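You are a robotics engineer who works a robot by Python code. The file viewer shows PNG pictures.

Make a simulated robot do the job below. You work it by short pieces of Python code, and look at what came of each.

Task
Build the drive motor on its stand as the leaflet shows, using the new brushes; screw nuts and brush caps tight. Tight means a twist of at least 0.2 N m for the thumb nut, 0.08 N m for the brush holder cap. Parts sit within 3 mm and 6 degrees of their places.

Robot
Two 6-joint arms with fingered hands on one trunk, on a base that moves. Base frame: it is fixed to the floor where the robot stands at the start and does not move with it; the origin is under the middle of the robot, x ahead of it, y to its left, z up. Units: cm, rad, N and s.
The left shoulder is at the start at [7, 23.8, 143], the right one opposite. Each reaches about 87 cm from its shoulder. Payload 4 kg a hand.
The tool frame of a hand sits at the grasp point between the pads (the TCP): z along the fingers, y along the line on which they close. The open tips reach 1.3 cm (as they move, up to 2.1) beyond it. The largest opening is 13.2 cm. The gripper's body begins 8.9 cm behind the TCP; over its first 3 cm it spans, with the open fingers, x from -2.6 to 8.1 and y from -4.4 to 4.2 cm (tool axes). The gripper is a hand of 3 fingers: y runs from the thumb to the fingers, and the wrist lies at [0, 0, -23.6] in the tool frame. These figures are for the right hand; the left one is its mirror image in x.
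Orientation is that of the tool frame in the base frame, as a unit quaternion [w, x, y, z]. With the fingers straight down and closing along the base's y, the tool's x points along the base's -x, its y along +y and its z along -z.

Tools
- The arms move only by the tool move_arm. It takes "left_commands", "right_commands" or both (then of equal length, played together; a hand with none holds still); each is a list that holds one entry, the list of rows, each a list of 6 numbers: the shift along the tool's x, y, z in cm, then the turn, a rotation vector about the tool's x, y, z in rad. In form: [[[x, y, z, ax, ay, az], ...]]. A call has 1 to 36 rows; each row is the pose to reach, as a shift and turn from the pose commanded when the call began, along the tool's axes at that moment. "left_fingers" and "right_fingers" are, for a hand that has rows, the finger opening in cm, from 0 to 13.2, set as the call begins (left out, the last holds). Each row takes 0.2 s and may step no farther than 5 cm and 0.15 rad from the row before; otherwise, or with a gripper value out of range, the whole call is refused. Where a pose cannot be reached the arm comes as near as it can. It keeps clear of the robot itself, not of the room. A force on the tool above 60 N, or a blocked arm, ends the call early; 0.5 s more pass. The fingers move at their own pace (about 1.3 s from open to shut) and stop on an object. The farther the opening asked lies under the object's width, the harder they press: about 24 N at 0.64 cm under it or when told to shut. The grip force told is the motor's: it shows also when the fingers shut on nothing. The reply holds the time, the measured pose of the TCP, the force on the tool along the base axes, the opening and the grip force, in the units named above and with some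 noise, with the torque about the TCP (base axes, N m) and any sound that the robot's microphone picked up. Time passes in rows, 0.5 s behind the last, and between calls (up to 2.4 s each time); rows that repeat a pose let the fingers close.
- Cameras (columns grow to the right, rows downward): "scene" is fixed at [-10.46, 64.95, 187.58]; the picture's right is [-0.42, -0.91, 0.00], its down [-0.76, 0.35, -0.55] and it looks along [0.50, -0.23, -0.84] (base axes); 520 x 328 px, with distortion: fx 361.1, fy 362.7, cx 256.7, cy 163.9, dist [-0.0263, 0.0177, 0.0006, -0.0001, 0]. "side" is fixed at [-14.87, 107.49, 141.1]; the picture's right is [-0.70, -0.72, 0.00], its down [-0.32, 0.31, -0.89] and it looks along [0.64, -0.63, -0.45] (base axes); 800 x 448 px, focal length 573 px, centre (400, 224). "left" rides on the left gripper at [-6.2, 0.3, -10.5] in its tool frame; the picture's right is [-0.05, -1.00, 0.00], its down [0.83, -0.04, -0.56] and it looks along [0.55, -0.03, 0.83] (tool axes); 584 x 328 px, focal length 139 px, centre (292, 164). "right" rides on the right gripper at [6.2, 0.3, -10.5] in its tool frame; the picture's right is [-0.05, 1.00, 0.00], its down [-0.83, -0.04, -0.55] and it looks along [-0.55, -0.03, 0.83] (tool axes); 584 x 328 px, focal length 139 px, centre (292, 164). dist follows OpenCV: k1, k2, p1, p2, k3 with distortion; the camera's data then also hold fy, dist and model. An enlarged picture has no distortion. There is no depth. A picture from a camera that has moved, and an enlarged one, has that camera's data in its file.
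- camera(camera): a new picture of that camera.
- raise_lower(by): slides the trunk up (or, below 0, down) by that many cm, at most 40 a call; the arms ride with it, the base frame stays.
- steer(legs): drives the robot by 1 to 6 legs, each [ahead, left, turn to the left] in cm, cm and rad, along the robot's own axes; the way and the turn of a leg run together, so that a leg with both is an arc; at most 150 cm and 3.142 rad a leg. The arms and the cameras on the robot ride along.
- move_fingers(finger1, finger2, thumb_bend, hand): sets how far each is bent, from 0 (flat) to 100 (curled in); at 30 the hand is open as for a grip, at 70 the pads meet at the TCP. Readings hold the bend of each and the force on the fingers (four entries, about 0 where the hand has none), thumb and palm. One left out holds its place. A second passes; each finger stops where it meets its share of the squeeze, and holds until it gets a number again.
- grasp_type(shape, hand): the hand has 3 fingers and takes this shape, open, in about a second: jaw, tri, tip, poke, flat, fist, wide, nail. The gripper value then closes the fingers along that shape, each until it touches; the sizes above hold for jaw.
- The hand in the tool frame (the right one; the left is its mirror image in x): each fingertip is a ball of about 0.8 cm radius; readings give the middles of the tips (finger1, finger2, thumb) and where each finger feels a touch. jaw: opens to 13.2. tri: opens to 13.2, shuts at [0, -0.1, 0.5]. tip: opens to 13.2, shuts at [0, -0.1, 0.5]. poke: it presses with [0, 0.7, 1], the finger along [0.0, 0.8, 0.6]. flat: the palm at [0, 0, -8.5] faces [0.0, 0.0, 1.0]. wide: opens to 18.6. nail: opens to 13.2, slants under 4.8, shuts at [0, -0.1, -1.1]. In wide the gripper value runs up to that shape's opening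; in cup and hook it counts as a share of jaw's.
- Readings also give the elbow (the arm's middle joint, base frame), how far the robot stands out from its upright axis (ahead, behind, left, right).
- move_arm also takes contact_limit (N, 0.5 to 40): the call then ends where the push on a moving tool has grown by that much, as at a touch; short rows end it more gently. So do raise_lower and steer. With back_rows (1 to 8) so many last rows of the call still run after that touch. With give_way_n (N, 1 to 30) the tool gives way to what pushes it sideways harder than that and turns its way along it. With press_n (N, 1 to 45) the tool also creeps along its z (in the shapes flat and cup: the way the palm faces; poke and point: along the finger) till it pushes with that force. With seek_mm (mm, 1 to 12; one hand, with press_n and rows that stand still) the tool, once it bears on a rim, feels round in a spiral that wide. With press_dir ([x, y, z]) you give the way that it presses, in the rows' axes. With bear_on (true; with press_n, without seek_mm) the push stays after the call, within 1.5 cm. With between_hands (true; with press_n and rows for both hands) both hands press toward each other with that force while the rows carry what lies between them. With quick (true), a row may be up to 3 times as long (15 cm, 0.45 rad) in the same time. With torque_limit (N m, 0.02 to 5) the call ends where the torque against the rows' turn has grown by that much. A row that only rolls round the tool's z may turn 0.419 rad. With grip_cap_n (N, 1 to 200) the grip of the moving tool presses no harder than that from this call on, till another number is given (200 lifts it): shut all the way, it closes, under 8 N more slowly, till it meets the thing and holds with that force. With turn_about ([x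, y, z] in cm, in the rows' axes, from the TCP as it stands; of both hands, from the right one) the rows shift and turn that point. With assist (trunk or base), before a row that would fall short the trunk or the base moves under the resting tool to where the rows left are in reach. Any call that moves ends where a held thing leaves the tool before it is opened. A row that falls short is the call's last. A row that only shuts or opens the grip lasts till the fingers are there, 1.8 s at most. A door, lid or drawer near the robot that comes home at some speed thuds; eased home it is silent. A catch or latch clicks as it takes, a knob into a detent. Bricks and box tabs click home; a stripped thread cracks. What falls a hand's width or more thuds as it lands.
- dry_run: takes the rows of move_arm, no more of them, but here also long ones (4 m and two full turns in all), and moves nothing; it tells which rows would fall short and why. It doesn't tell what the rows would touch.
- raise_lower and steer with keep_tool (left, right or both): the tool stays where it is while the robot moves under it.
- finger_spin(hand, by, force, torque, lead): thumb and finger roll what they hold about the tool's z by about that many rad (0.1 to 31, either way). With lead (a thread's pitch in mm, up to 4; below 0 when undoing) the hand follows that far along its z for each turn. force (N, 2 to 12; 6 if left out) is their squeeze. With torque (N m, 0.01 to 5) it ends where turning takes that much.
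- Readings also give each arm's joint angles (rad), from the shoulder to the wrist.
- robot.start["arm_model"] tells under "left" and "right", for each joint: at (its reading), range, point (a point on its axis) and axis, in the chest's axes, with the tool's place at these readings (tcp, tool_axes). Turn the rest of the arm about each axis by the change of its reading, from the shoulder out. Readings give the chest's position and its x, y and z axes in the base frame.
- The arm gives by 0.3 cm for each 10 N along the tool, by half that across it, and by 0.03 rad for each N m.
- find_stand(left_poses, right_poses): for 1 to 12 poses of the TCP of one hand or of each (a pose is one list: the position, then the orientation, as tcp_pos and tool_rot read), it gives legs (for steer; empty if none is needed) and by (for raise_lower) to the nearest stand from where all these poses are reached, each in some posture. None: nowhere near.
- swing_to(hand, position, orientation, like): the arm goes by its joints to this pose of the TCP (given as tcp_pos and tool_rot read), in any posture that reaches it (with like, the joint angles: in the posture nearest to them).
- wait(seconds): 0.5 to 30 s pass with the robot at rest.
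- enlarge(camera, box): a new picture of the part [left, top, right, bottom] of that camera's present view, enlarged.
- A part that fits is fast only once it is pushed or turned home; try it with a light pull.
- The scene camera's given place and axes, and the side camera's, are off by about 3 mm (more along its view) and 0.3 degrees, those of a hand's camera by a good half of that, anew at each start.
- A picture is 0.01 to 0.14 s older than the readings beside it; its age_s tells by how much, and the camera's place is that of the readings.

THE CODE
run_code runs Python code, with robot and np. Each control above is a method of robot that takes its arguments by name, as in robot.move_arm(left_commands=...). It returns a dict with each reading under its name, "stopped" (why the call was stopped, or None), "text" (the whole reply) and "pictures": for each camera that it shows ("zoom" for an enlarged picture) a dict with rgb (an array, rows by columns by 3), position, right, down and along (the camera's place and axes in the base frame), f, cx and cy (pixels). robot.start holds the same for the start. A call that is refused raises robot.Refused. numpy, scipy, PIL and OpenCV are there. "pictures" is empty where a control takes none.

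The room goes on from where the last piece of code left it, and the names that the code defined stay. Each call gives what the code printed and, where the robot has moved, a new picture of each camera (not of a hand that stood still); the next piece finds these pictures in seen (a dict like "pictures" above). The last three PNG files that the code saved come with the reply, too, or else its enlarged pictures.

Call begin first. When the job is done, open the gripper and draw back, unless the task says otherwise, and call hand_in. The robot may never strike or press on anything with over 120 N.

Request:
begin()

```text
The code runs in /workdir/runs/start0.
time_s: 0.0
left_tcp_pos: [35.86, 50.75, 98.65]
left_tool_rot: [-0.001, 0.0, 1.0, -0.001]
left_force: [-0.1, 1.0, -0.2]
left_wrist_torque: [0.04, -0.01, 0.02]
left_width: 13.16
left_grip_force: 0.0
left_shape: jaw
left_bend: [30.0, 30.0, 30.0]
left_finger forces: [0.1, 0.0, 0.0, 0.0, 0.1, 0.0]
left_fingertips: [[-1.22, 7.5, 0.5], [1.24, 7.4, 0.48], [-0.04, -7.47, 0.39]]
left_joint angles: [-0.41, 1.299, 0.0, 1.796, 1.215, -1.23, 1.801]
left_elbow: [6.28, 54.63, 134.39]
right_tcp_pos: [54.46, -23.73, 103.13]
right_tool_rot: [0.001, 0.001, 1.0, -0.001]
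right_force: [0.5, 0.0, 0.3]
right_wrist_torque: [-0.02, -0.01, -0.05]
right_width: 13.19
right_grip_force: 0.1
right_shape: jaw
right_bend: [30.0, 30.0, 30.0]
right_finger forces: [0.1, 0.0, 0.0, 0.0, 0.1, 0.0]
right_fingertips: [[1.11, 7.35, 0.44], [-1.22, 7.38, 0.47], [0.1, -7.45, 0.35]]
right_joint angles: [0.48, 0.0, 0.0, 1.538, 0.0, -2.012, -1.571]
right_elbow: [24.5, -23.84, 115.79]
trunk travel left (down, up): [-87.5, 6.5]
robot x, y, heading: [-0.3, 0.09, 0.001]
stands out: [58.3, 23.5, 61.5, 32.2]
chest position: [0.2, 0.19, 142.85]
chest axes: [[1.0, 0.0, -0.0021], [0.0, 1.0, -0.0012], [0.0021, 0.0012, 1.0]]
at 0 s; pictures: scene, right, left, side
```

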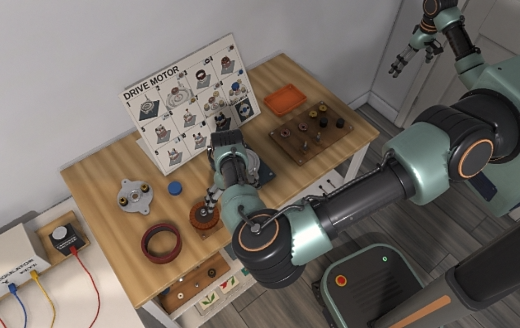

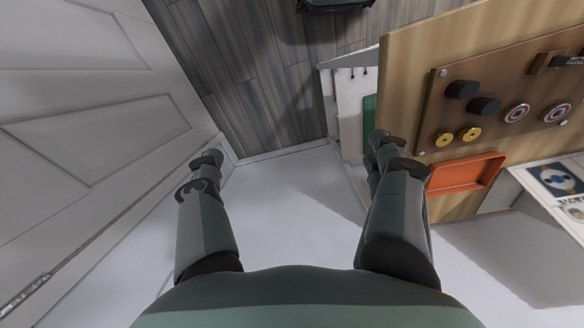

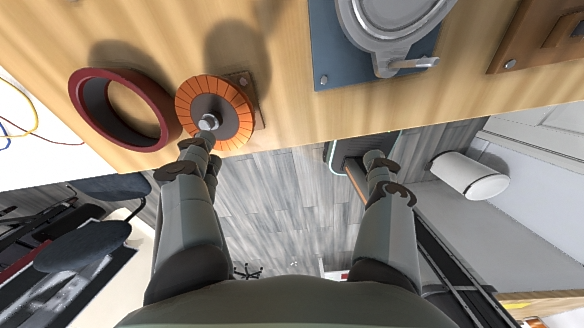

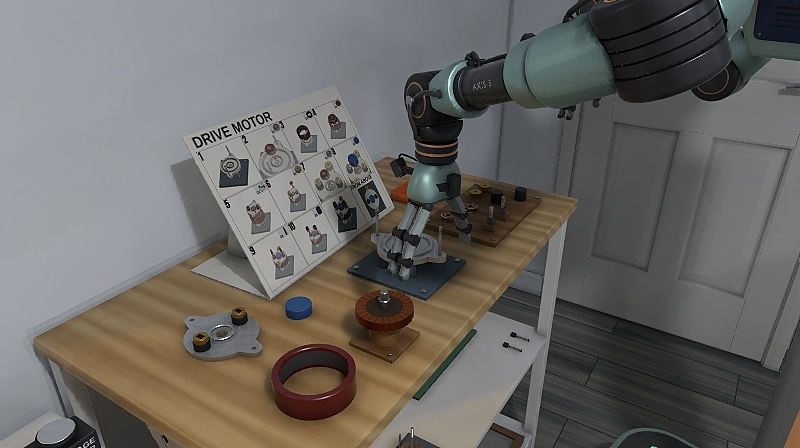

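```python
from PIL import Image
import numpy as np
print(robot.start.keys())
print(robot.start['arm_model'])
r=robot.enlarge(camera='side',box=[180,80,400,300])
print(r['text'])
z=r['pictures']['zoom']; print(z['rgb'].shape, {k:v for k,v in z.items() if k!='rgb'})
Image.fromarray(z['rgb']).save('a.png')
r=robot.enlarge(camera='scene',box=[115,30,265,180])
z=r['pictures']['zoom']; print(z['rgb'].shape)
Image.fromarray(z['rgb']).save('b.png')
```

```text
dict_keys(['stopped', 'text', 'time_s', 'left_tcp_pos', 'left_tool_rot', 'left_force', 'left_wrist_torque', 'left_width', 'left_grip_force', 'left_shape', 'left_bend', 'left_finger forces', 'left_fingertips', 'left_joint angles', 'left_elbow', 'right_tcp_pos', 'right_tool_rot', 'right_force', 'right_wrist_torque', 'right_width', 'right_grip_force', 'right_shape', 'right_bend', 'right_finger forces', 'right_fingertips', 'right_joint angles', 'right_elbow', 'trunk travel left (down, up)', 'robot x, y, heading', 'stands out', 'chest position', 'chest axes', 'pictures', 'arm_model'])
{'left': {'at': [-0.40928, 1.29852, 0.0, 1.79594, 1.2144, -1.23098, 1.80066], 'range': [[-1.15192, 2.96706], [-0.40143, 2.56563], [0.0, 0.0], [0.03491, 2.51327], [-2.86234, 2.86234], [-2.00713, 2.00713], [-3.00197, 3.00197]], 'point': [[6.7, 16.62, 0.08], [6.7, 23.6, 0.09], [5.67, 32.87, -2.28], [6.03, 54.49, -8.98], [15.61, 55.13, -13.3], [35.32, 50.52, -20.41], [35.33, 50.53, -25.91]], 'axis': [[0.0, -1.0, -0.0012], [0.9182, 0.0005, -0.3961], [0.0, 0.0, 0.0], [-0.3815, -0.2679, -0.8847], [-0.9188, 0.2147, 0.3312], [-0.228, -0.9737, -0.0013], [-0.0025, -0.0007, 1.0]], 'slides': [False, False, False, False, False, False, False], 'tcp': [35.38, 50.54, -44.04], 'tool_axes': [[-1.0, 0.0002, -0.0025], [0.0002, 1.0, 0.0007], [0.0025, 0.0007, -1.0]]},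 'right': {'at': [0.47927, 0.00017, 0.0, 1.53694, 0.0, -2.01271, -1.57132], 'range': [[-1.15192, 2.96706], [-0.40143, 2.56563], [0.0, 0.0], [0.03491, 2.51327], [-2.86234, 2.86234], [-2.00713, 2.00713], [-3.00197, 3.00197]], 'point': [[6.7, -16.95, 0.04], [6.7, -23.93, 0.03], [11.15, -23.92, -8.49], [24.19, -23.9, -26.99], [34.59, -23.91, -25.32], [53.92, -23.92, -16.04], [53.96, -23.91, -21.54]], 'axis': [[0.0, -1.0, -0.0012], [-0.8863, 0.0005, -0.4631], [0.0, 0.0, 0.0], [-0.0001, -1.0, -0.001], [0.9015, -0.0005, 0.4328], [-0.0001, -1.0, -0.001], [0.0055, 0.001, -1.0]], 'slides': [False, False, False, False, False, False, False], 'tcp': [54.06, -23.89, -39.67], 'tool_axes': [[-1.0, -0.0005, -0.0055], [-0.0005, 1.0, 0.001], [0.0055, 0.001, -1.0]]}}
2.04 times; it has an f, cx and cy of its own
(448, 800, 3) {'position': array([-14.87, 107.49, 141.1 ]), 'right': array([-0.699 , -0.7151,  0.    ]), 'down': array([-0.3192,  0.312 , -0.8948]), 'along': array([ 0.6399, -0.6255, -0.4464]), 'f': 1167.5, 'cx': 624.0, 'cy': 293.2, 'age_s': 0.099}
(327, 520, 3)
at 0 s; pictures: a.png, b.png
```

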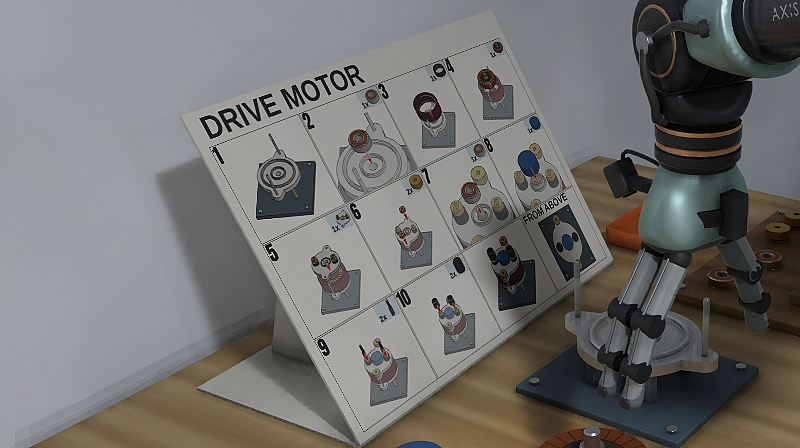

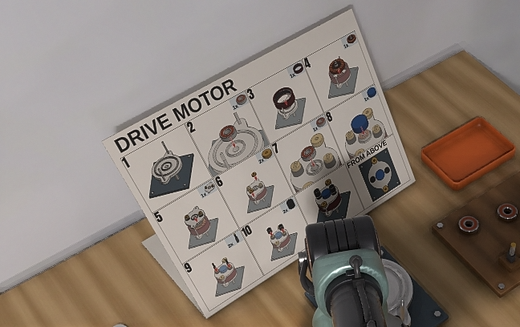

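```python
def zoom(cam,box,name=None):
    r=robot.enlarge(camera=cam,box=[float(b) for b in box])
    z=r['pictures']['zoom']
    if name: Image.fromarray(z['rgb']).save(name)
    return z
zoom('side',[190,125,323,200],'a.png')
zoom('side',[240,95,373,170],'b.png')
zoom('side',[210,180,343,255],'c.png')
```

```text
at 0 s; pictures: a.png, b.png, c.png
```

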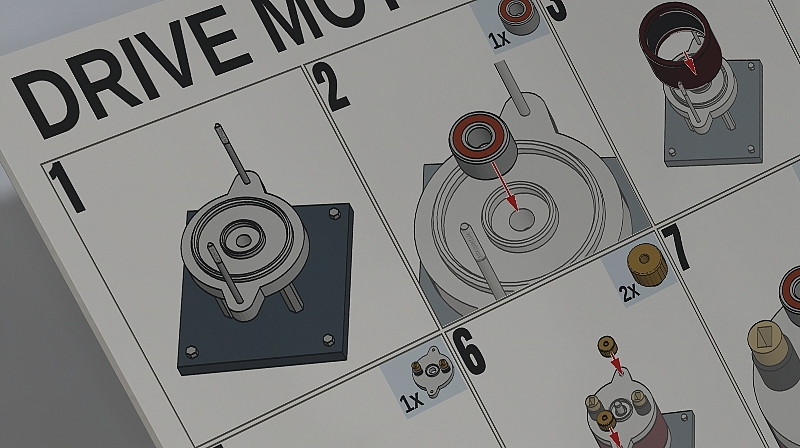

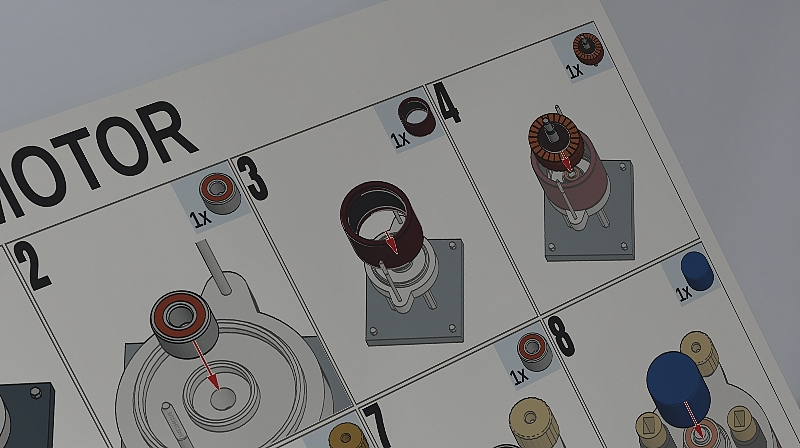

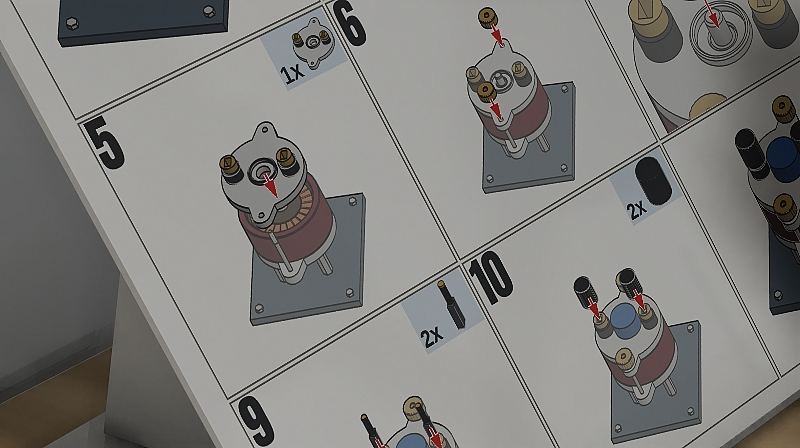

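```python
zoom('side',[270,140,403,215],'a.png')
zoom('side',[240,215,373,290],'b.png')
zoom('side',[290,170,423,245],'c.png')
```

```text
at 0 s; pictures: a.png, b.png, c.png
```

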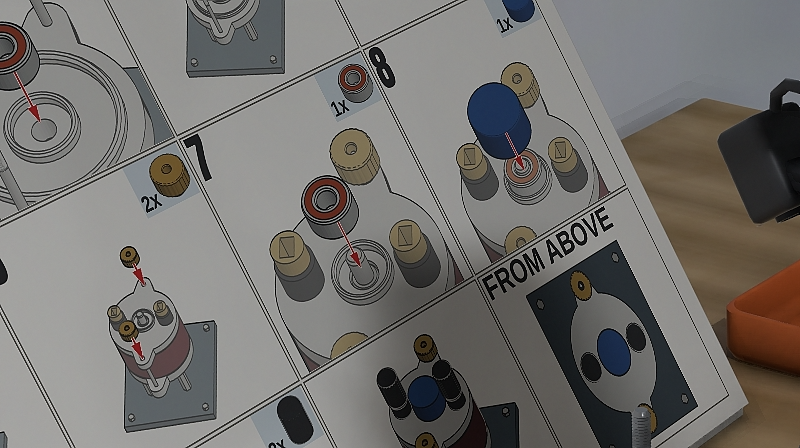

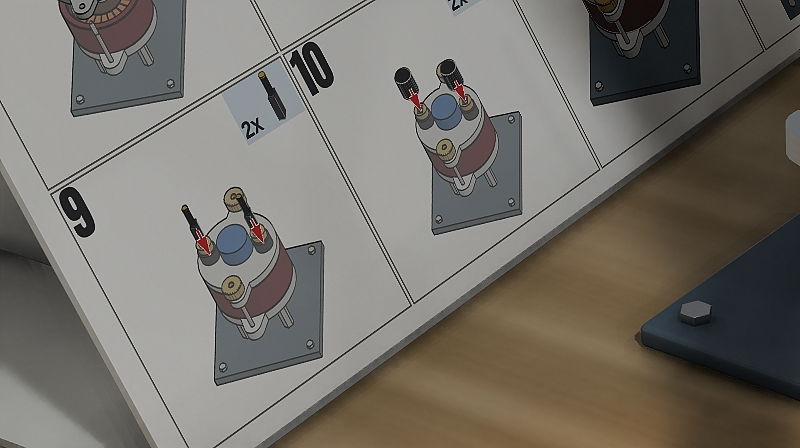

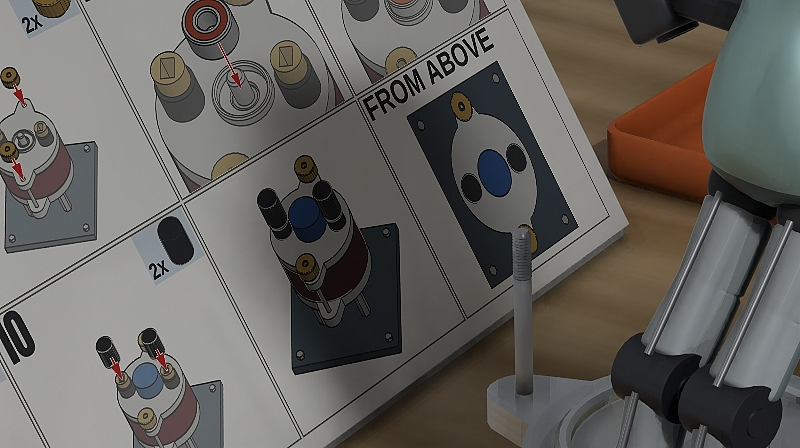

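```python
zoom('side',[420,160,553,260],'a.png')
zoom('side',[170,280,430,430],'b.png')
zoom('scene',[255,80,365,175],'c.png')
```

```text
at 0 s; pictures: a.png, b.png, c.png
```

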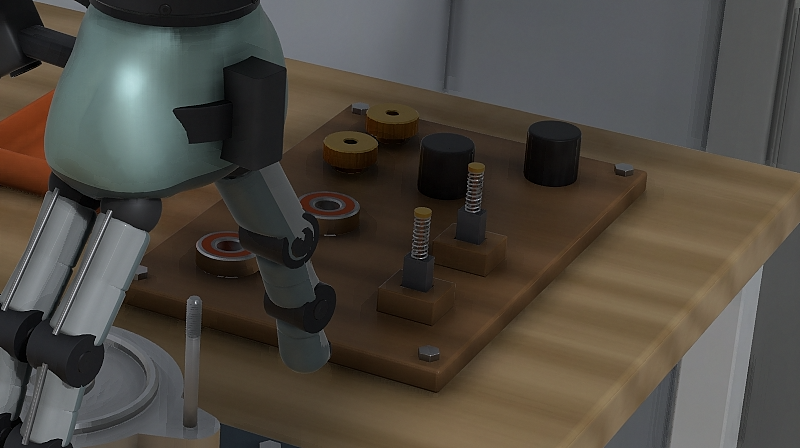

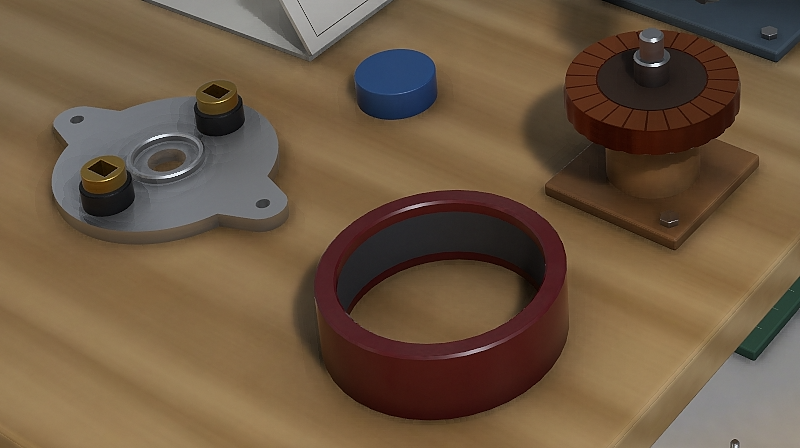

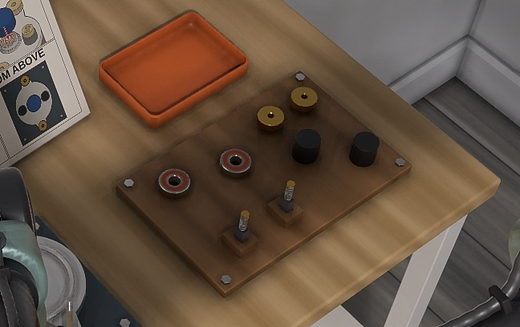

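```python
zoom('side',[450,305,583,380],'a.png')
zoom('scene',[150,230,270,320],'b.png')
zoom('side',[460,170,550,230],'c.png')
```

```text
at 0 s; pictures: a.png, b.png, c.png
```

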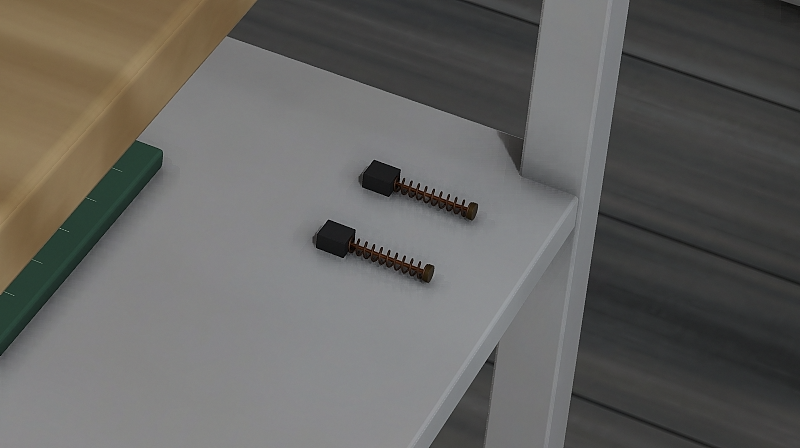

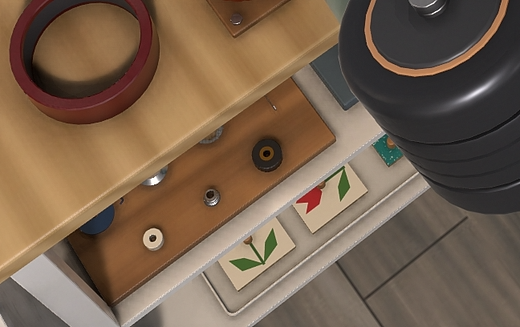

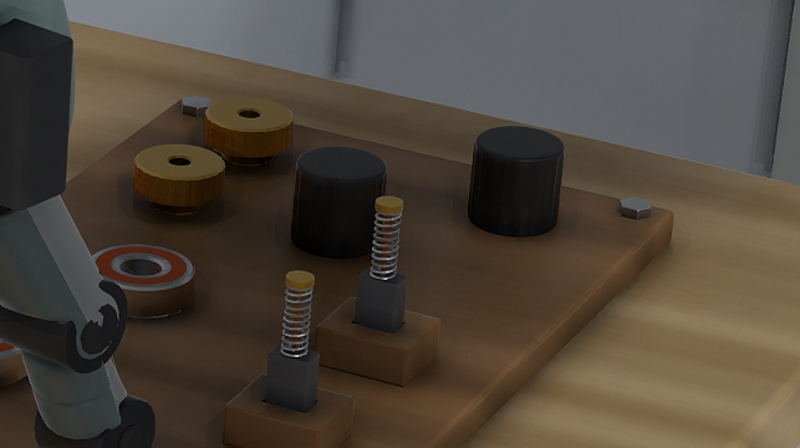

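```python
import cv2, json
from scipy.spatial.transform import Rotation as Rot
from scipy.optimize import least_squares
np.set_printoptions(precision=3,suppress=True,linewidth=160)
def ray(p,u,v):
    x=(u-p['cx'])/p['f']; y=(v-p['cy'])/p.get('fy',p['f'])
    if p.get('dist') is not None and np.any(p['dist']):
        K=np.array([[p['f'],0,p['cx']],[0,p.get('fy',p['f']),p['cy']],[0,0,1.]])
        x,y=cv2.undistortPoints(np.array([[[u,v]]],float),K,np.array(p['dist'],float))[0,0]
    d=np.array(p['right'])*x+np.array(p['down'])*y+np.array(p['along'])
    return np.array(p['position'],float),d/np.linalg.norm(d)
def onz(p,u,v,z):
    o,d=ray(p,u,v); return o+d*(z-o[2])/d[2]
def tri(*obs):
    A=np.zeros((3,3));b=np.zeros(3);rs=[]
    for p,u,v in obs:
        o,d=ray(p,u,v);M=np.eye(3)-np.outer(d,d);A+=M;b+=M@o;rs.append((o,M))
    X=np.linalg.solve(A,b)
    return X,[round(float(np.linalg.norm(M@(X-o))),3) for o,M in rs]
def proj(p,X):
    X=np.atleast_2d(X)-np.array(p['position'])
    z=X@np.array(p['along'])
    return np.stack([p['cx']+p['f']*(X@np.array(p['right']))/z,p['cy']+p.get('fy',p['f'])*(X@np.array(p['down']))/z],-1)
for k,v in robot.start['pictures'].items(): print(k,{a:b for a,b in v.items() if a!='rgb'})
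sA=zoom('side',[420,160,553,260]); cA=zoom('scene',[255,80,365,175])
sB=zoom('side',[170,280,430,430]); cB=zoom('scene',[110,165,240,275],'a.png')
for n,a,b in [('nut1',(350,141),(270,115)),('nut2',(392,113),(304,96)),('cap1',(447,144),(308,139)),('cap2',(553,131),(367,141)),('br1',(422,211),(245,213)),('br2',(476,166),(291,184)),('b2',(328,205),(235,159)),('b1',(228,245),(174,180)),('bolt',(428,351),(226,279)),('bolt2',(624,167),(401,161)),('bolt3',(359,106),(300,75))]:
    print(n,tri((sA,*a),(cA,*b)))
```

```text
scene {'position': array([-10.46,  64.95, 187.58]), 'right': array([-0.419, -0.908,  0.   ]), 'down': array([-0.76 ,  0.351, -0.547]), 'along': array([ 0.497, -0.229, -0.837]), 'f': 361.1, 'cx': 256.7, 'cy': 163.9, 'fy': 362.7, 'dist': array([-0.026,  0.018,  0.001, -0.   ,  0.   ]), 'model': 'radial', 'age_s': 0.088}
right {'position': array([ 48.31, -23.48, 113.5 ]), 'right': array([0.051, 0.999, 0.001]), 'down': array([ 0.83 , -0.043,  0.556]), 'along': array([ 0.556, -0.028, -0.831]), 'f': 138.7, 'cx': 292.0, 'cy': 164.0, 'age_s': 0.077}
left {'position': array([ 41.93,  51.02, 109.1 ]), 'right': array([ 0.052, -0.999,  0.001]), 'down': array([-0.829, -0.042,  0.558]), 'along': array([-0.557, -0.03 , -0.83 ]), 'f': 138.7, 'cx': 292.0, 'cy': 164.0, 'age_s': 0.073}
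side {'position': array([-14.87, 107.49, 141.1 ]), 'right': array([-0.699, -0.715,  0.   ]), 'down': array([-0.319,  0.312, -0.895]), 'along': array([ 0.64 , -0.625, -0.446]), 'f': 573.3, 'cx': 400.0, 'cy': 224.0, 'age_s': 0.099}
nut1 (array([59.367, 10.554, 89.058]), [0.181, 0.181])
nut2 (array([60.224,  5.971, 89.004]), [0.204, 0.204])
cap1 (array([54.304,  9.182, 90.025]), [0.217, 0.217])
cap2 (array([51.648,  3.825, 89.937]), [0.243, 0.243])
br1 (array([47.323, 20.634, 92.362]), [0.176, 0.176])
br2 (array([48.511, 14.939, 92.432]), [0.209, 0.209])
b2 (array([56.073, 16.376, 88.442]), [0.111, 0.111])
b1 (array([56.362, 23.315, 88.447]), [0.207, 0.207])
bolt (array([43.978, 23.992, 87.72 ]), [0.194, 0.194])
bolt2 (array([49.262,  0.696, 87.747]), [0.209, 0.209])
bolt3 (array([63.867,  4.091, 87.785]), [0.187, 0.187])
at 0 s; pictures: a.png
```

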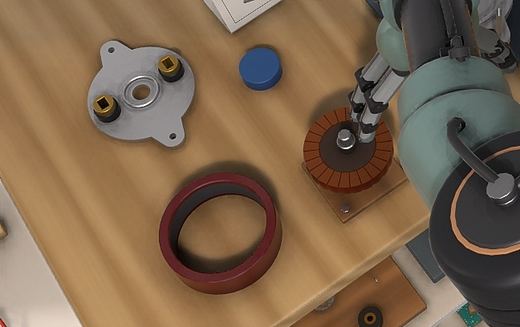

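```python
for n,a,b in [('ear1',(77,120),(111,49)),('ear2',(263,203),(172,136)),('bh1',(103,168),(103,103)),('bh2',(216,91),(168,63)),('blue',(396,70),(260,65)),('shaft',(651,35),(345,135)),('ringtop',(440,275),(217,226)),('rbolt',(668,220),(346,209))]:
    print(n,tri((sB,*a),(cB,*b)))
S={}
def upd(r):
    global last
    last=r
    for k,v in r.items():
        if k not in('pictures',): S[k]=v
    return r
upd(robot.start)
def q2R(q): return Rot.from_quat([q[1],q[2],q[3],q[0]]).as_matrix()
def R2q(R):
    q=Rot.from_matrix(R).as_quat(); return [float(q[3]),float(q[0]),float(q[1]),float(q[2])]
def pose(h): return np.array(S[h+'_tcp_pos'],float), q2R(S[h+'_tool_rot'])
R0=np.array([[-1,0,0],[0,1,0],[0,0,-1.]])
def Rz(a): return Rot.from_rotvec([0,0,a]).as_matrix()
def down(yaw_deg): return Rz(np.radians(yaw_deg))@R0
def yawof(R):
    M=R@R0.T; return np.degrees(np.arctan2(M[1,0]-M[0,1],M[0,0]+M[1,1]))
def brief(h,r=None):
    r=r or last
    p,R=pose(h)
    print(h,'t',r.get('time_s'),'p',p,'yaw %.1f'%yawof(R),'z',R[:,2],'F',r.get(h+'_force'),'T',r.get(h+'_wrist_torque'),'w',r.get(h+'_width'),'g',r.get(h+'_grip_force'),'stop',r.get('stopped'))
def rows_to(h,p1,R1,step=3.0,astep=0.12,hold=0,p0=None,Rs=None):
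    if p0 is None: p0,Rs=pose(h)
    if R1 is None: R1=Rs
    d=Rs.T@(np.array(p1,float)-p0); rv=Rot.from_matrix(Rs.T@R1).as_rotvec()
    n=int(max(1,np.ceil(np.linalg.norm(d)/step),np.ceil(np.linalg.norm(rv)/astep)))
    rows=[[float(x) for x in np.r_[d*(i+1)/n,rv*(i+1)/n]] for i in range(n)]
    return rows+[rows[-1]]*hold
def mv(h,rows,fingers=None,**kw):
    a={h+'_commands':[rows]}
    if fingers is not None: a[h+'_fingers']=float(fingers)
    return upd(robot.move_arm(**a,**kw))
def go(h,p1,R1=None,fingers=None,step=3.0,astep=0.12,hold=0,quiet=False,**kw):
    rows=rows_to(h,p1,R1,step,astep,hold)
    assert len(rows)<=36,len(rows)
    r=mv(h,rows,fingers,**kw)
    if not quiet: brief(h)
    return r
def dry(h,p1,R1=None):
    rows=rows_to(h,p1,R1,4.5,0.14)
    r=robot.dry_run(**{h+'_commands':[rows]}); print(r['text']); return r
dry('left',[35.86,50.75,112])
r=go('left',[35.86,50.75,112])
print(r['text'])
```

```text
ear1 (array([61.072, 79.023, 87.037]), [0.152, 0.152])
ear2 (array([48.055, 75.75 , 87.169]), [0.147, 0.147])
bh1 (array([53.591, 81.019, 89.082]), [0.162, 0.162])
bh2 (array([55.456, 73.715, 89.081]), [0.196, 0.196])
blue (array([51.873, 64.982, 87.964]), [0.205, 0.205])
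shaft (array([36.785, 59.98 , 95.   ]), [0.21, 0.21])
ringtop (array([35.643, 74.095, 89.353]), [0.112, 0.112])
rbolt (array([33.224, 62.255, 87.017]), [0.245, 0.245])
left hand would fall short: row 1, 2, 3 (row 1: the arm can't take that pose from this posture; short by 2.6 cm and 0.0 rad; the last pose is in reach with the trunk moved by -30.0 cm; with assist the robot looks for a place from which the rows are in reach)
left fingertips at the last pose, as now bent (base frame): [[36.8, 58.1, 111.6], [34.4, 58.1, 111.6], [35.6, 43.2, 111.7]]
left t 1.0 p [ 35.8   50.61 100.38] yaw 0.0 z [-0.002 -0.002 -1.   ] F [0.5, 0.0, 0.2] T [-0.02, 0.0, 0.01] w 13.16 g 0.1 stop None
time_s: 1.0
left_tcp_pos: [35.8, 50.61, 100.38]
left_tool_rot: [-0.001, 0.0, 1.0, -0.001]
left_force: [0.5, 0.0, 0.2]
left_wrist_torque: [-0.02, 0.0, 0.01]
left_width: 13.16
left_grip_force: 0.1
left_shape: jaw
left_bend: [30.0, 30.0, 30.0]
left_finger forces: [0.0, 0.1, 0.0, 0.1, 0.1, 0.0]
left_fingertips: [[-1.22, 7.5, 0.5], [1.24, 7.4, 0.48], [-0.04, -7.47, 0.39]]
left_joint angles: [-0.559, 1.543, 0.0, 1.833, 1.386, -1.042, 1.874]
left_elbow: [9.21, 55.98, 140.64]
left hand out of reach, approached as far as the arm can: row 1 (row 1: the arm can't take that pose from this posture; short by 0.8 cm and 0.0 rad)
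right_tcp_pos: [54.45, -23.73, 103.15]
right_tool_rot: [0.0, 0.001, 1.0, -0.002]
right_force: [-0.7, -0.7, 0.5]
right_wrist_torque: [-0.01, 0.01, 0.01]
right_width: 13.19
right_grip_force: 0.0
right_shape: jaw
right_bend: [30.0, 30.0, 30.0]
right_finger forces: [0.0, 0.0, 0.0, 0.0, 0.0, 0.0]
right_fingertips: [[1.11, 7.35, 0.44], [-1.22, 7.38, 0.47], [0.1, -7.45, 0.35]]
right_joint angles: [0.48, 0.0, 0.0, 1.538, -0.002, -2.014, -1.573]
right_elbow: [24.5, -23.84, 115.79]
left joints allow a turn about the tool's z of: [4.887, -1.047]
trunk travel left (down, up): [-87.5, 6.5]
robot x, y, heading: [-0.3, 0.09, 0.001]
stands out: [58.3, 23.5, 62.0, 32.2]
chest position: [0.21, 0.22, 142.85]
chest axes: [[1.0, 0.0, -0.0022], [0.0, 1.0, -0.0013], [0.0022, 0.0013, 1.0]]
at 1 s; pictures: scene, left, side
```

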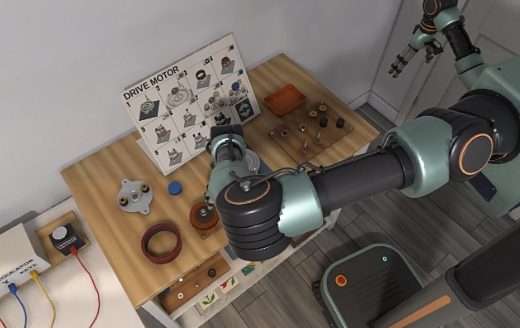

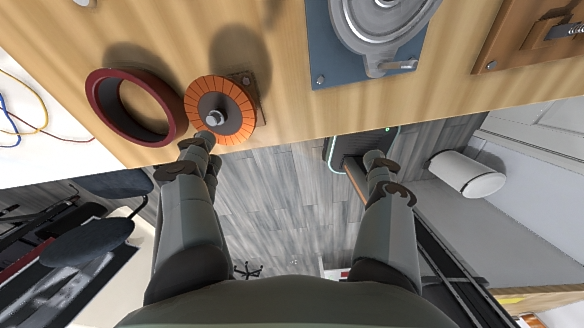

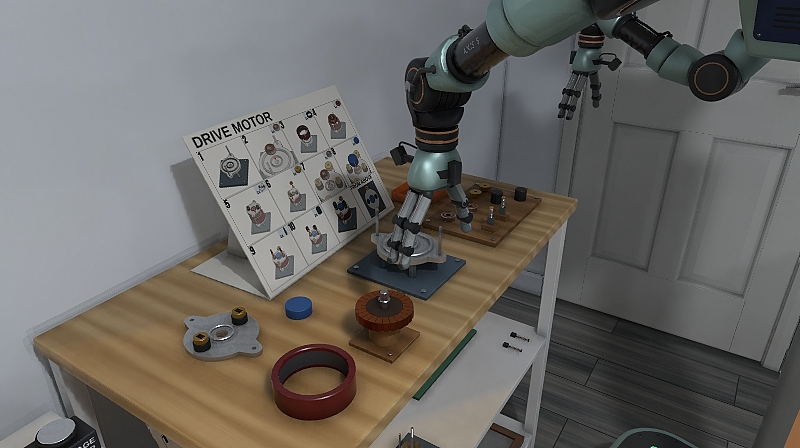

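```python
AM=robot.start['arm_model']
def fk_chest(h,q):
    m=AM[h]; R=np.eye(3); t=np.zeros(3); pts=[]
    for i in range(7):
        a=np.array(m['axis'][i],float); P=np.array(m['point'][i],float)
        pts.append(R@P+t)
        if np.linalg.norm(a)<0.5: continue
        Ri=Rot.from_rotvec(a/np.linalg.norm(a)*(q[i]-m['at'][i])).as_matrix()
        t=t+R@(P-Ri@P); R=R@Ri
    return R@np.array(m['tcp'])+t, R@np.array(m['tool_axes']).T, pts
def chest(): return np.array(S['chest position'],float), np.array(S['chest axes'],float).T
def ik(h,p,R,q0=None,ch=None):
    c,C=ch or chest()
    pc=C.T@(np.array(p)-c); Rc=C.T@R
    idx=[0,1,3,4,5,6]; rg=np.array(AM[h]['range'])[idx]
    q0=np.array(q0 if q0 is not None else S[h+'_joint angles'])[idx]
    def f(x):
        q=np.zeros(7);q[idx]=x; a,B,_=fk_chest(h,q)
        return np.r_[a-pc,20*Rot.from_matrix(B@Rc.T).as_rotvec()]
    s=least_squares(f,np.clip(q0,rg[:,0]+1e-3,rg[:,1]-1e-3),bounds=(rg[:,0],rg[:,1]))
    q=np.zeros(7);q[idx]=s.x
    return q,np.linalg.norm(s.fun)
c,C=chest(); a,B,_=fk_chest('left',S['left_joint angles']); print(C@a+c,S['left_tcp_pos'])
sd=seen['side']; sc=seen['scene']
print('corner FR',tri((sd,577,199),(sc,381,131)))
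print('corner BL',tri((sd,34,341),(sc,60,170)))
print('corner BR',tri((sd,388,156),(sc,282,53)))
print('corner FL',onz(sc,139,304,86.2))
print('leaflet TL',tri((sd,183,137),(sc,119,95)),'TR',tri((sd,335,85),(sc,233,32)),'BL',tri((sd,270,298),(sc,165,175)),'BR',tri((sd,393,207),(sc,261,114)))
print('stand plate',[onz(sd,*u,87) for u in [(347,269),(426,297),(466,261)]])
print('base front', [onz(sc,*u,25) for u in [(325,275),(345,255),(380,243),(405,255)]])
for dz in (0,6):
  ch=(np.array([0,0,143+dz]),np.eye(3))
  for z in (90,100,112):
    print('dz',dz,'z',z)
    for x in (35,42,49,56,63):
        print(x,' '.join('%2d:%s'%(y,'#' if ik('left',[x,y,z],R0,[0.4,0.2,0,1.4,0.2,-1.5,1.5],ch)[1]<0.05 else '.') for y in range(5,75,5)))
```

```text
[ 35.478  50.544 100.463] [35.8, 50.61, 100.38]
corner FR (array([44.358, -9.399, 85.706]), [0.288, 0.288])
corner BL (array([75.939, 98.125, 85.156]), [0.001, 0.001])
corner BR (array([94.783,  4.821, 87.136]), [0.098, 0.098])
corner FL [22.309 84.674 86.2  ]
leaflet TL (array([ 72.164,  70.459, 112.487]), [0.341, 0.341]) TR (array([ 84.518,  29.878, 112.321]), [0.223, 0.223]) BL (array([58.246, 66.489, 86.694]), [0.155, 0.155]) BR (array([68.775, 27.155, 87.2  ]), [0.596, 0.596])
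stand plate [array([56.281, 51.477, 87.   ]), array([39.927, 47.803, 87.   ]), array([42.951, 33.694, 87.   ])]
base front [array([19.295, 17.409, 25.   ]), array([23.348,  4.289, 25.   ]), array([ 21.301, -13.868,  25.   ]), array([ 11.566, -21.029,  25.   ])]
dz 0 z 90
35  5:. 10:. 15:# 20:# 25:# 30:# 35:# 40:# 45:# 50:# 55:# 60:# 65:# 70:#
42  5:. 10:. 15:# 20:# 25:# 30:# 35:# 40:# 45:# 50:# 55:# 60:# 65:# 70:.
49  5:. 10:# 15:# 20:# 25:# 30:# 35:# 40:# 45:# 50:# 55:# 60:# 65:. 70:.
56  5:# 10:# 15:# 20:# 25:# 30:# 35:# 40:# 45:# 50:# 55:. 60:. 65:. 70:.
63  5:. 10:. 15:. 20:# 25:# 30:# 35:. 40:. 45:. 50:. 55:. 60:. 65:. 70:.
dz 0 z 100
35  5:. 10:. 15:. 20:. 25:. 30:# 35:# 40:# 45:# 50:# 55:. 60:# 65:# 70:#
42  5:. 10:. 15:# 20:. 25:. 30:. 35:# 40:# 45:# 50:# 55:# 60:# 65:# 70:#
49  5:. 10:. 15:# 20:# 25:# 30:# 35:# 40:# 45:# 50:# 55:# 60:# 65:# 70:.
56  5:. 10:# 15:# 20:# 25:# 30:# 35:# 40:# 45:# 50:# 55:# 60:. 65:. 70:.
63  5:# 10:# 15:# 20:# 25:# 30:# 35:# 40:# 45:# 50:. 55:. 60:. 65:. 70:.
dz 0 z 112
35  5:. 10:. 15:. 20:. 25:. 30:. 35:# 40:. 45:. 50:. 55:. 60:. 65:. 70:.
42  5:. 10:. 15:. 20:. 25:. 30:. 35:. 40:. 45:# 50:# 55:# 60:# 65:# 70:#
49  5:. 10:. 15:. 20:. 25:. 30:. 35:. 40:. 45:. 50:# 55:# 60:# 65:# 70:#
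56  5:. 10:. 15:. 20:. 25:. 30:. 35:. 40:. 45:. 50:# 55:# 60:# 65:. 70:.
63  5:# 10:# 15:# 20:. 25:. 30:# 35:# 40:# 45:# 50:# 55:. 60:. 65:. 70:.
dz 6 z 90
35  5:. 10:. 15:# 20:# 25:# 30:# 35:# 40:# 45:# 50:# 55:# 60:# 65:# 70:.
42  5:. 10:# 15:# 20:# 25:# 30:# 35:# 40:# 45:# 50:# 55:# 60:# 65:. 70:.
49  5:# 10:# 15:# 20:# 25:# 30:# 35:# 40:# 45:# 50:# 55:# 60:. 65:. 70:.
56  5:# 10:# 15:# 20:# 25:# 30:# 35:# 40:# 45:. 50:. 55:. 60:. 65:. 70:.
63  5:. 10:. 15:. 20:. 25:. 30:. 35:. 40:. 45:. 50:. 55:. 60:. 65:. 70:.
dz 6 z 100
35  5:. 10:. 15:. 20:# 25:# 30:# 35:# 40:# 45:# 50:# 55:# 60:# 65:# 70:#
42  5:. 10:. 15:# 20:# 25:# 30:# 35:# 40:# 45:# 50:# 55:# 60:# 65:# 70:#
49  5:. 10:# 15:# 20:# 25:# 30:# 35:# 40:# 45:# 50:# 55:# 60:# 65:. 70:.
56  5:# 10:# 15:# 20:# 25:# 30:# 35:# 40:# 45:# 50:# 55:# 60:. 65:. 70:.
63  5:. 10:# 15:# 20:# 25:# 30:# 35:# 40:# 45:. 50:. 55:. 60:. 65:. 70:.
dz 6 z 112
35  5:. 10:. 15:. 20:. 25:. 30:. 35:# 40:# 45:. 50:. 55:. 60:. 65:. 70:#
42  5:. 10:. 15:. 20:. 25:. 30:. 35:. 40:# 45:# 50:# 55:# 60:# 65:# 70:#
49  5:. 10:. 15:. 20:. 25:. 30:. 35:. 40:. 45:# 50:# 55:# 60:# 65:# 70:.
56  5:. 10:# 15:. 20:. 25:. 30:. 35:# 40:# 45:# 50:# 55:# 60:# 65:. 70:.
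63  5:# 10:# 15:# 20:# 25:# 30:# 35:# 40:# 45:# 50:# 55:. 60:. 65:. 70:.
at 1 s; pictures: none, as the robot has not moved
```

```python
r=upd(robot.raise_lower(by=6.0)); brief('left'); print(S['chest position'],S['trunk travel left (down, up)'])
dry('left',[44,58,108],R0)
```

```text
left t 2.3 p [ 35.82  50.77 106.21] yaw 0.0 z [-0.002 -0.004 -1.   ] F [-0.3, -0.6, 0.8] T [-0.01, -0.03, 0.0] w 13.16 g 0.0 stop None
[0.29, 0.2, 148.88] [-93.5, 0.5]
every row is in reach
left fingertips at the last pose, as now bent (base frame): [[45.0, 65.2, 107.9], [42.6, 65.2, 107.9], [43.8, 50.3, 107.9]]
at 2 s; pictures: scene, right, left, side
```

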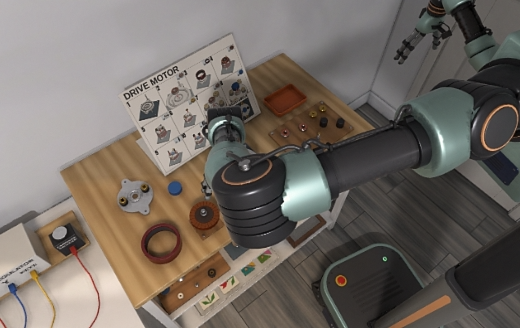

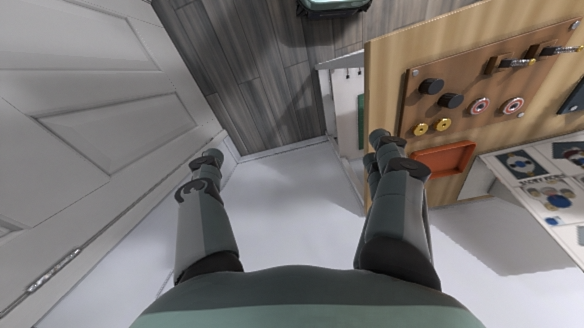

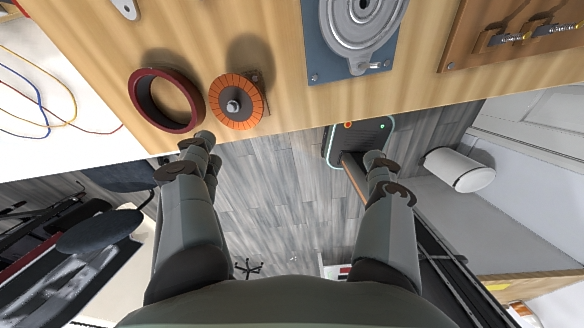

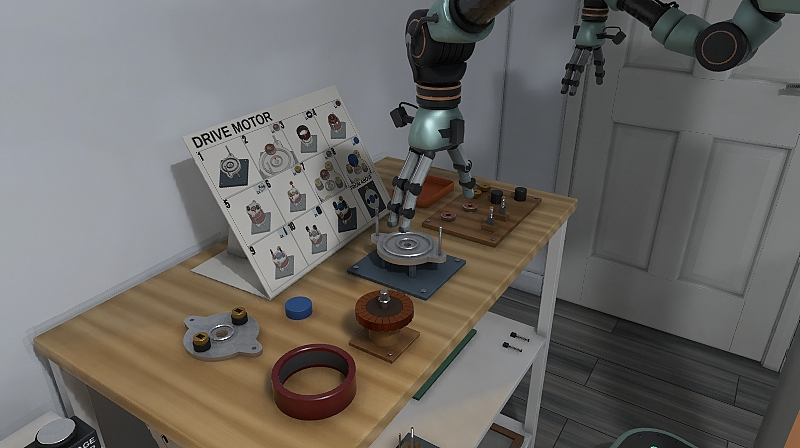

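```python
sS=zoom('side',[342,215,475,290],'a.png')
dry('left',[49.6,42.6,104],R0)
r=go('left',[49.6,42.6,104],R0)
z=zoom('left',[192,90,392,238],'b.png')
print({k:v for k,v in z.items() if k!='rgb'})
```

```text
every row is in reach
left fingertips at the last pose, as now bent (base frame): [[50.6, 49.8, 103.8], [48.2, 49.8, 103.8], [49.4, 34.9, 103.9]]
left t 4.8 p [ 49.39  42.33 104.11] yaw 0.0 z [-0.002  0.    -1.   ] F [-0.1, -0.6, 0.1] T [0.03, 0.01, -0.01] w 13.16 g 0.1 stop None
{'position': array([ 55.72,  42.63, 114.84]), 'right': array([ 0.051, -0.999,  0.001]), 'down': array([-0.831, -0.042,  0.555]), 'along': array([-0.554, -0.03 , -0.832]), 'f': 307.4, 'cx': 292.0, 'cy': 164.0, 'age_s': 0.074}
at 5 s; pictures: scene, left, side, a.png, b.png
```

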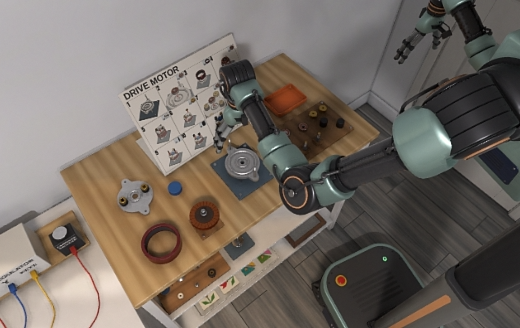

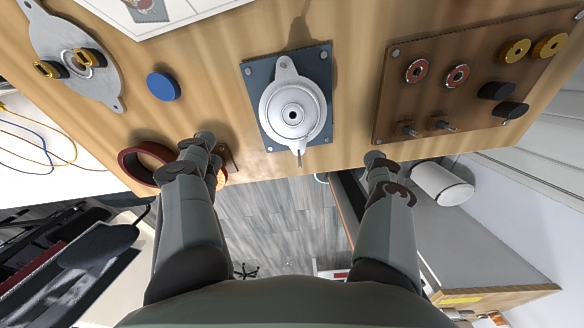

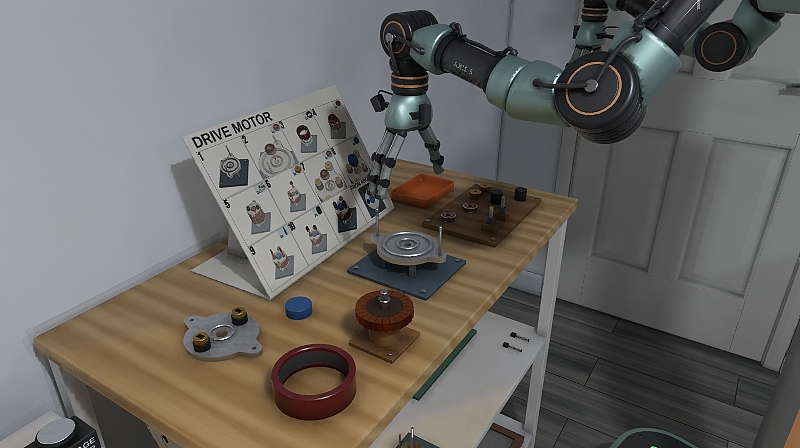

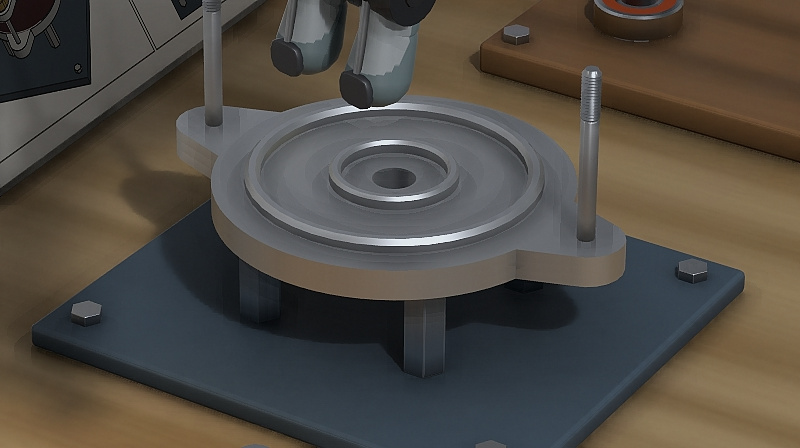

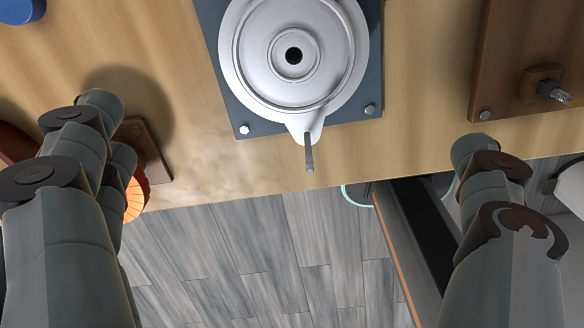

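```python
np.set_printoptions(precision=4)
for i in range(4):
    r=robot.camera(camera='left'); p=r['pictures']['left']
    print(p['position'],p['right'],p['down'],p['along'],r.get('left_tcp_pos'),r.get('left_tool_rot'),r.get('time_s'))
print(r['text'])
def zat(cam,X,half,name=None,p=None):
    """zoom on world point X; half = half height in px of the plain picture"""
    p=p or robot.camera(camera=cam)['pictures'][cam]
    u,v=proj(p,X)[0]; H,W=p['rgb'].shape[:2]
    hw=half*W/H
    u=min(max(u,hw),W-hw); v=min(max(v,half),H-half)
    return zoom(cam,[u-hw,v-half,u+hw,v+half],name)
z=zoom('left',[292-48,114-27,292+48,114+27],'a.png')
print({k:v for k,v in z.items() if k!='rgb'})
z=zoom('left',[292-96,108-54,292+96,108+54],'b.png')
zc=zoom('scene',[200,135,287,190],'c.png')
```

```text
[ 55.72  42.63 114.84] [ 0.0515 -0.9986  0.0013] [-0.8308 -0.0421  0.5549] [-0.5541 -0.0297 -0.8319] None None None
[ 55.72  42.63 114.84] [ 0.0515 -0.9986  0.0013] [-0.8308 -0.0421  0.5549] [-0.5541 -0.0297 -0.8319] None None None
[ 55.72  42.63 114.84] [ 0.0515 -0.9986  0.0013] [-0.8308 -0.0421  0.5549] [-0.5541 -0.0297 -0.8319] None None None
[ 55.72  42.63 114.84] [ 0.0515 -0.9986  0.0013] [-0.8308 -0.0421  0.5549] [-0.5541 -0.0297 -0.8319] None None None
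taken
{'position': array([ 55.72,  42.63, 114.84]), 'right': array([ 0.0515, -0.9986,  0.0013]), 'down': array([-0.8308, -0.0421,  0.5549]), 'along': array([-0.5541, -0.0297, -0.8319]), 'f': 842.6, 'cx': 292.0, 'cy': 467.7, 'age_s': 0.074}
at 5 s; pictures: a.png, b.png, c.png
```

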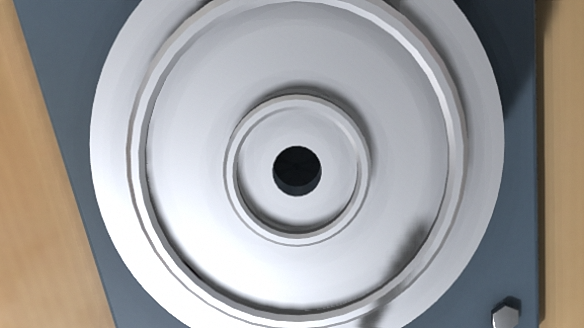

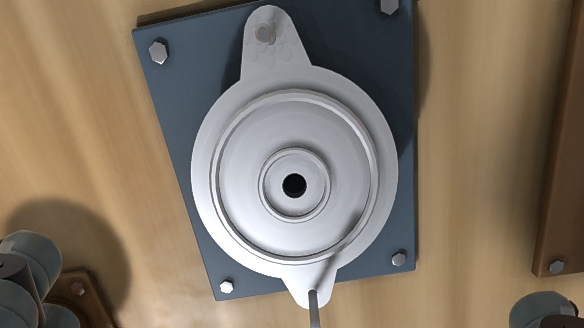

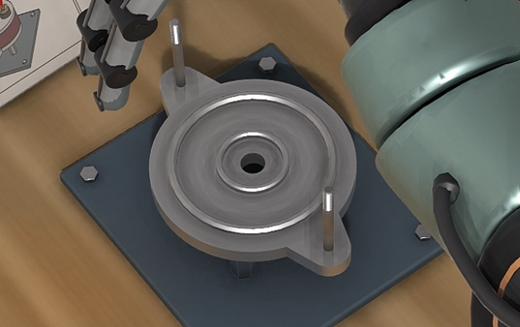

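```python
for i in range(4):
    r=upd(robot.wait(seconds=0.5)); p=robot.camera(camera='left')['pictures']['left']
    P,R=pose('left')
    print(P,S['left_tool_rot'],p['position'],R.T@(p['position']-P),p['along'],S['robot x, y, heading'],S['chest position'])
```

```text
[ 49.44  42.45 104.13] [-0.001, 0.0, 1.0, 0.0] [ 55.67  42.71 114.78] [ -6.2087   0.26   -10.6624] [-0.5552 -0.0292 -0.8312] [-0.3, 0.09, 0.001] [0.38, 0.11, 148.92]
[ 49.45  42.44 104.14] [-0.001, 0.0, 1.0, 0.0] [ 55.67  42.71 114.79] [ -6.1987   0.27   -10.6624] [-0.555  -0.0294 -0.8314] [-0.3, 0.09, 0.001] [0.38, 0.11, 148.92]
[ 49.45  42.44 104.14] [-0.001, 0.0, 1.0, 0.0] [ 55.68  42.7  114.79] [ -6.2087   0.26   -10.6624] [-0.5551 -0.0293 -0.8313] [-0.3, 0.09, 0.001] [0.39, 0.1, 148.92]
[ 49.45  42.44 104.14] [-0.001, 0.0, 1.0, 0.0] [ 55.68  42.7  114.79] [ -6.2087   0.26   -10.6624] [-0.5551 -0.0293 -0.8313] [-0.3, 0.09, 0.001] [0.39, 0.1, 148.92]
at 7 s; pictures: scene, side
```

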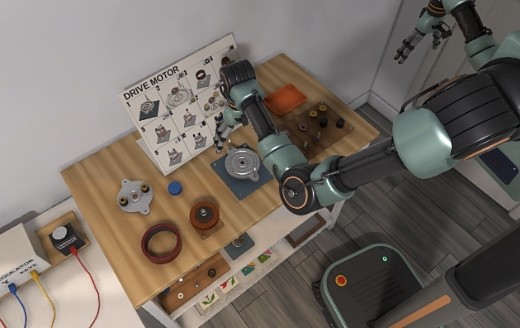

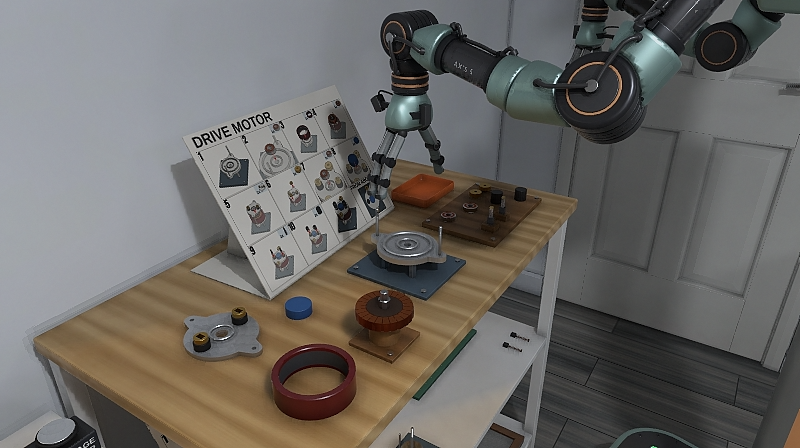

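```python
np.set_printoptions(precision=3)
print('studs',tri((sS,591,70),(zc,329,190)),tri((sS,585,239),(zc,329,248)),tri((sS,214,123),(zc,181,85)),'hole',tri((sS,394,178),(zc,252,162)))
def settle(t=0.5): return upd(robot.wait(seconds=t))
def view(h,X,half=27,name=None):
    z=dict(zat(h,X,half,name)); z['tcp'],z['R']=pose(h); z['q']=S[h+'_joint angles']; return z
HOLE=np.array([49.6,42.7,91.2])
cal=[]
for yaw,pos in [(0,[49.5,42.5,104]),(-45,[49.5,42.5,102]),(-90,[49.5,42.5,102]),(-135,[49.5,42.5,102]),(-180,[49.5,42.5,102]),(-225,[49.5,42.5,102])]:
    go('left',pos,down(yaw),astep=0.14,quiet=True); settle(1.0); brief('left')
    a=view('left',HOLE,27); b=view('left',HOLE,70); cal.append((a,b))
    print('  cam in tool',a['R'].T@(a['position']-a['tcp']),a['R'].T@a['along'])
def mont(ims,cols,name,scale=1):
    ims=[np.array(i) for i in ims]; H=max(i.shape[0] for i in ims); W=max(i.shape[1] for i in ims)
    n=len(ims); M=np.zeros((H*((n+cols-1)//cols),W*cols,3),np.uint8)
    for k,i in enumerate(ims): M[(k//cols)*H:(k//cols)*H+i.shape[0],(k%cols)*W:(k%cols)*W+i.shape[1]]=i
    if scale!=1: M=cv2.resize(M,None,fx=scale,fy=scale,interpolation=cv2.INTER_CUBIC)
    Image.fromarray(M).save(name)
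mont([a['rgb'] for a,b in cal],2,'a.png'); mont([b['rgb'] for a,b in cal],2,'b.png')
```

```text
studs (array([42.93 , 41.013, 96.681]), [0.207, 0.207]) (array([42.905, 41.045, 91.128]), [0.205, 0.205]) (array([55.711, 44.122, 91.297]), [0.225, 0.225]) hole (array([49.41 , 42.559, 91.237]), [0.155, 0.155])
left t 8.2 p [ 49.45  42.53 104.23] yaw 0.0 z [-0.002  0.    -1.   ] F [-0.2, 0.8, -0.5] T [-0.01, -0.01, 0.04] w 13.16 g 0.1 stop None
  cam in tool [ -6.219   0.35  -10.572] [ 0.554 -0.028  0.832]
left t 10.9 p [ 49.38  42.57 101.92] yaw -44.8 z [ 0.  0. -1.] F [0.9, 0.0, 0.2] T [0.0, -0.05, 0.0] w 13.16 g 0.1 stop None
  cam in tool [ -6.245   0.35  -10.45 ] [ 0.555 -0.03   0.831]
left t 13.5 p [ 49.6   42.47 101.98] yaw -90.1 z [ 0.001  0.004 -1.   ] F [0.3, 0.6, -0.7] T [0.02, -0.03, 0.05] w 13.16 g 0.0 stop None
  cam in tool [ -6.244   0.344 -10.636] [ 0.553 -0.029  0.833]
left t 16.3 p [ 49.45  42.53 101.93] yaw -135.0 z [ 0.002 -0.004 -1.   ] F [0.7, -0.1, 0.1] T [0.02, 0.02, -0.02] w 13.16 g 0.1 stop None
  cam in tool [ -6.126   0.447 -10.689] [ 0.554 -0.024  0.832]
left t 19.0 p [ 49.63  42.36 101.92] yaw 179.8 z [ 0. -0. -1.] F [0.8, 0.3, -0.8] T [0.01, -0.01, -0.01] w 13.16 g 0.0 stop None
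  cam in tool [ -6.149   0.315 -10.7  ] [ 0.555 -0.028  0.832]
left t 21.5 p [ 49.41  42.57 102.23] yaw 135.2 z [ 0. -0. -1.] F [-0.4, 0.6, 0.9] T [0.03, 0.03, 0.01] w 13.16 g 0.0 stop None
  cam in tool [ -6.196   0.343 -10.53 ] [ 0.552 -0.03   0.833]
at 22 s; pictures: scene, left, side, a.png, b.png
```

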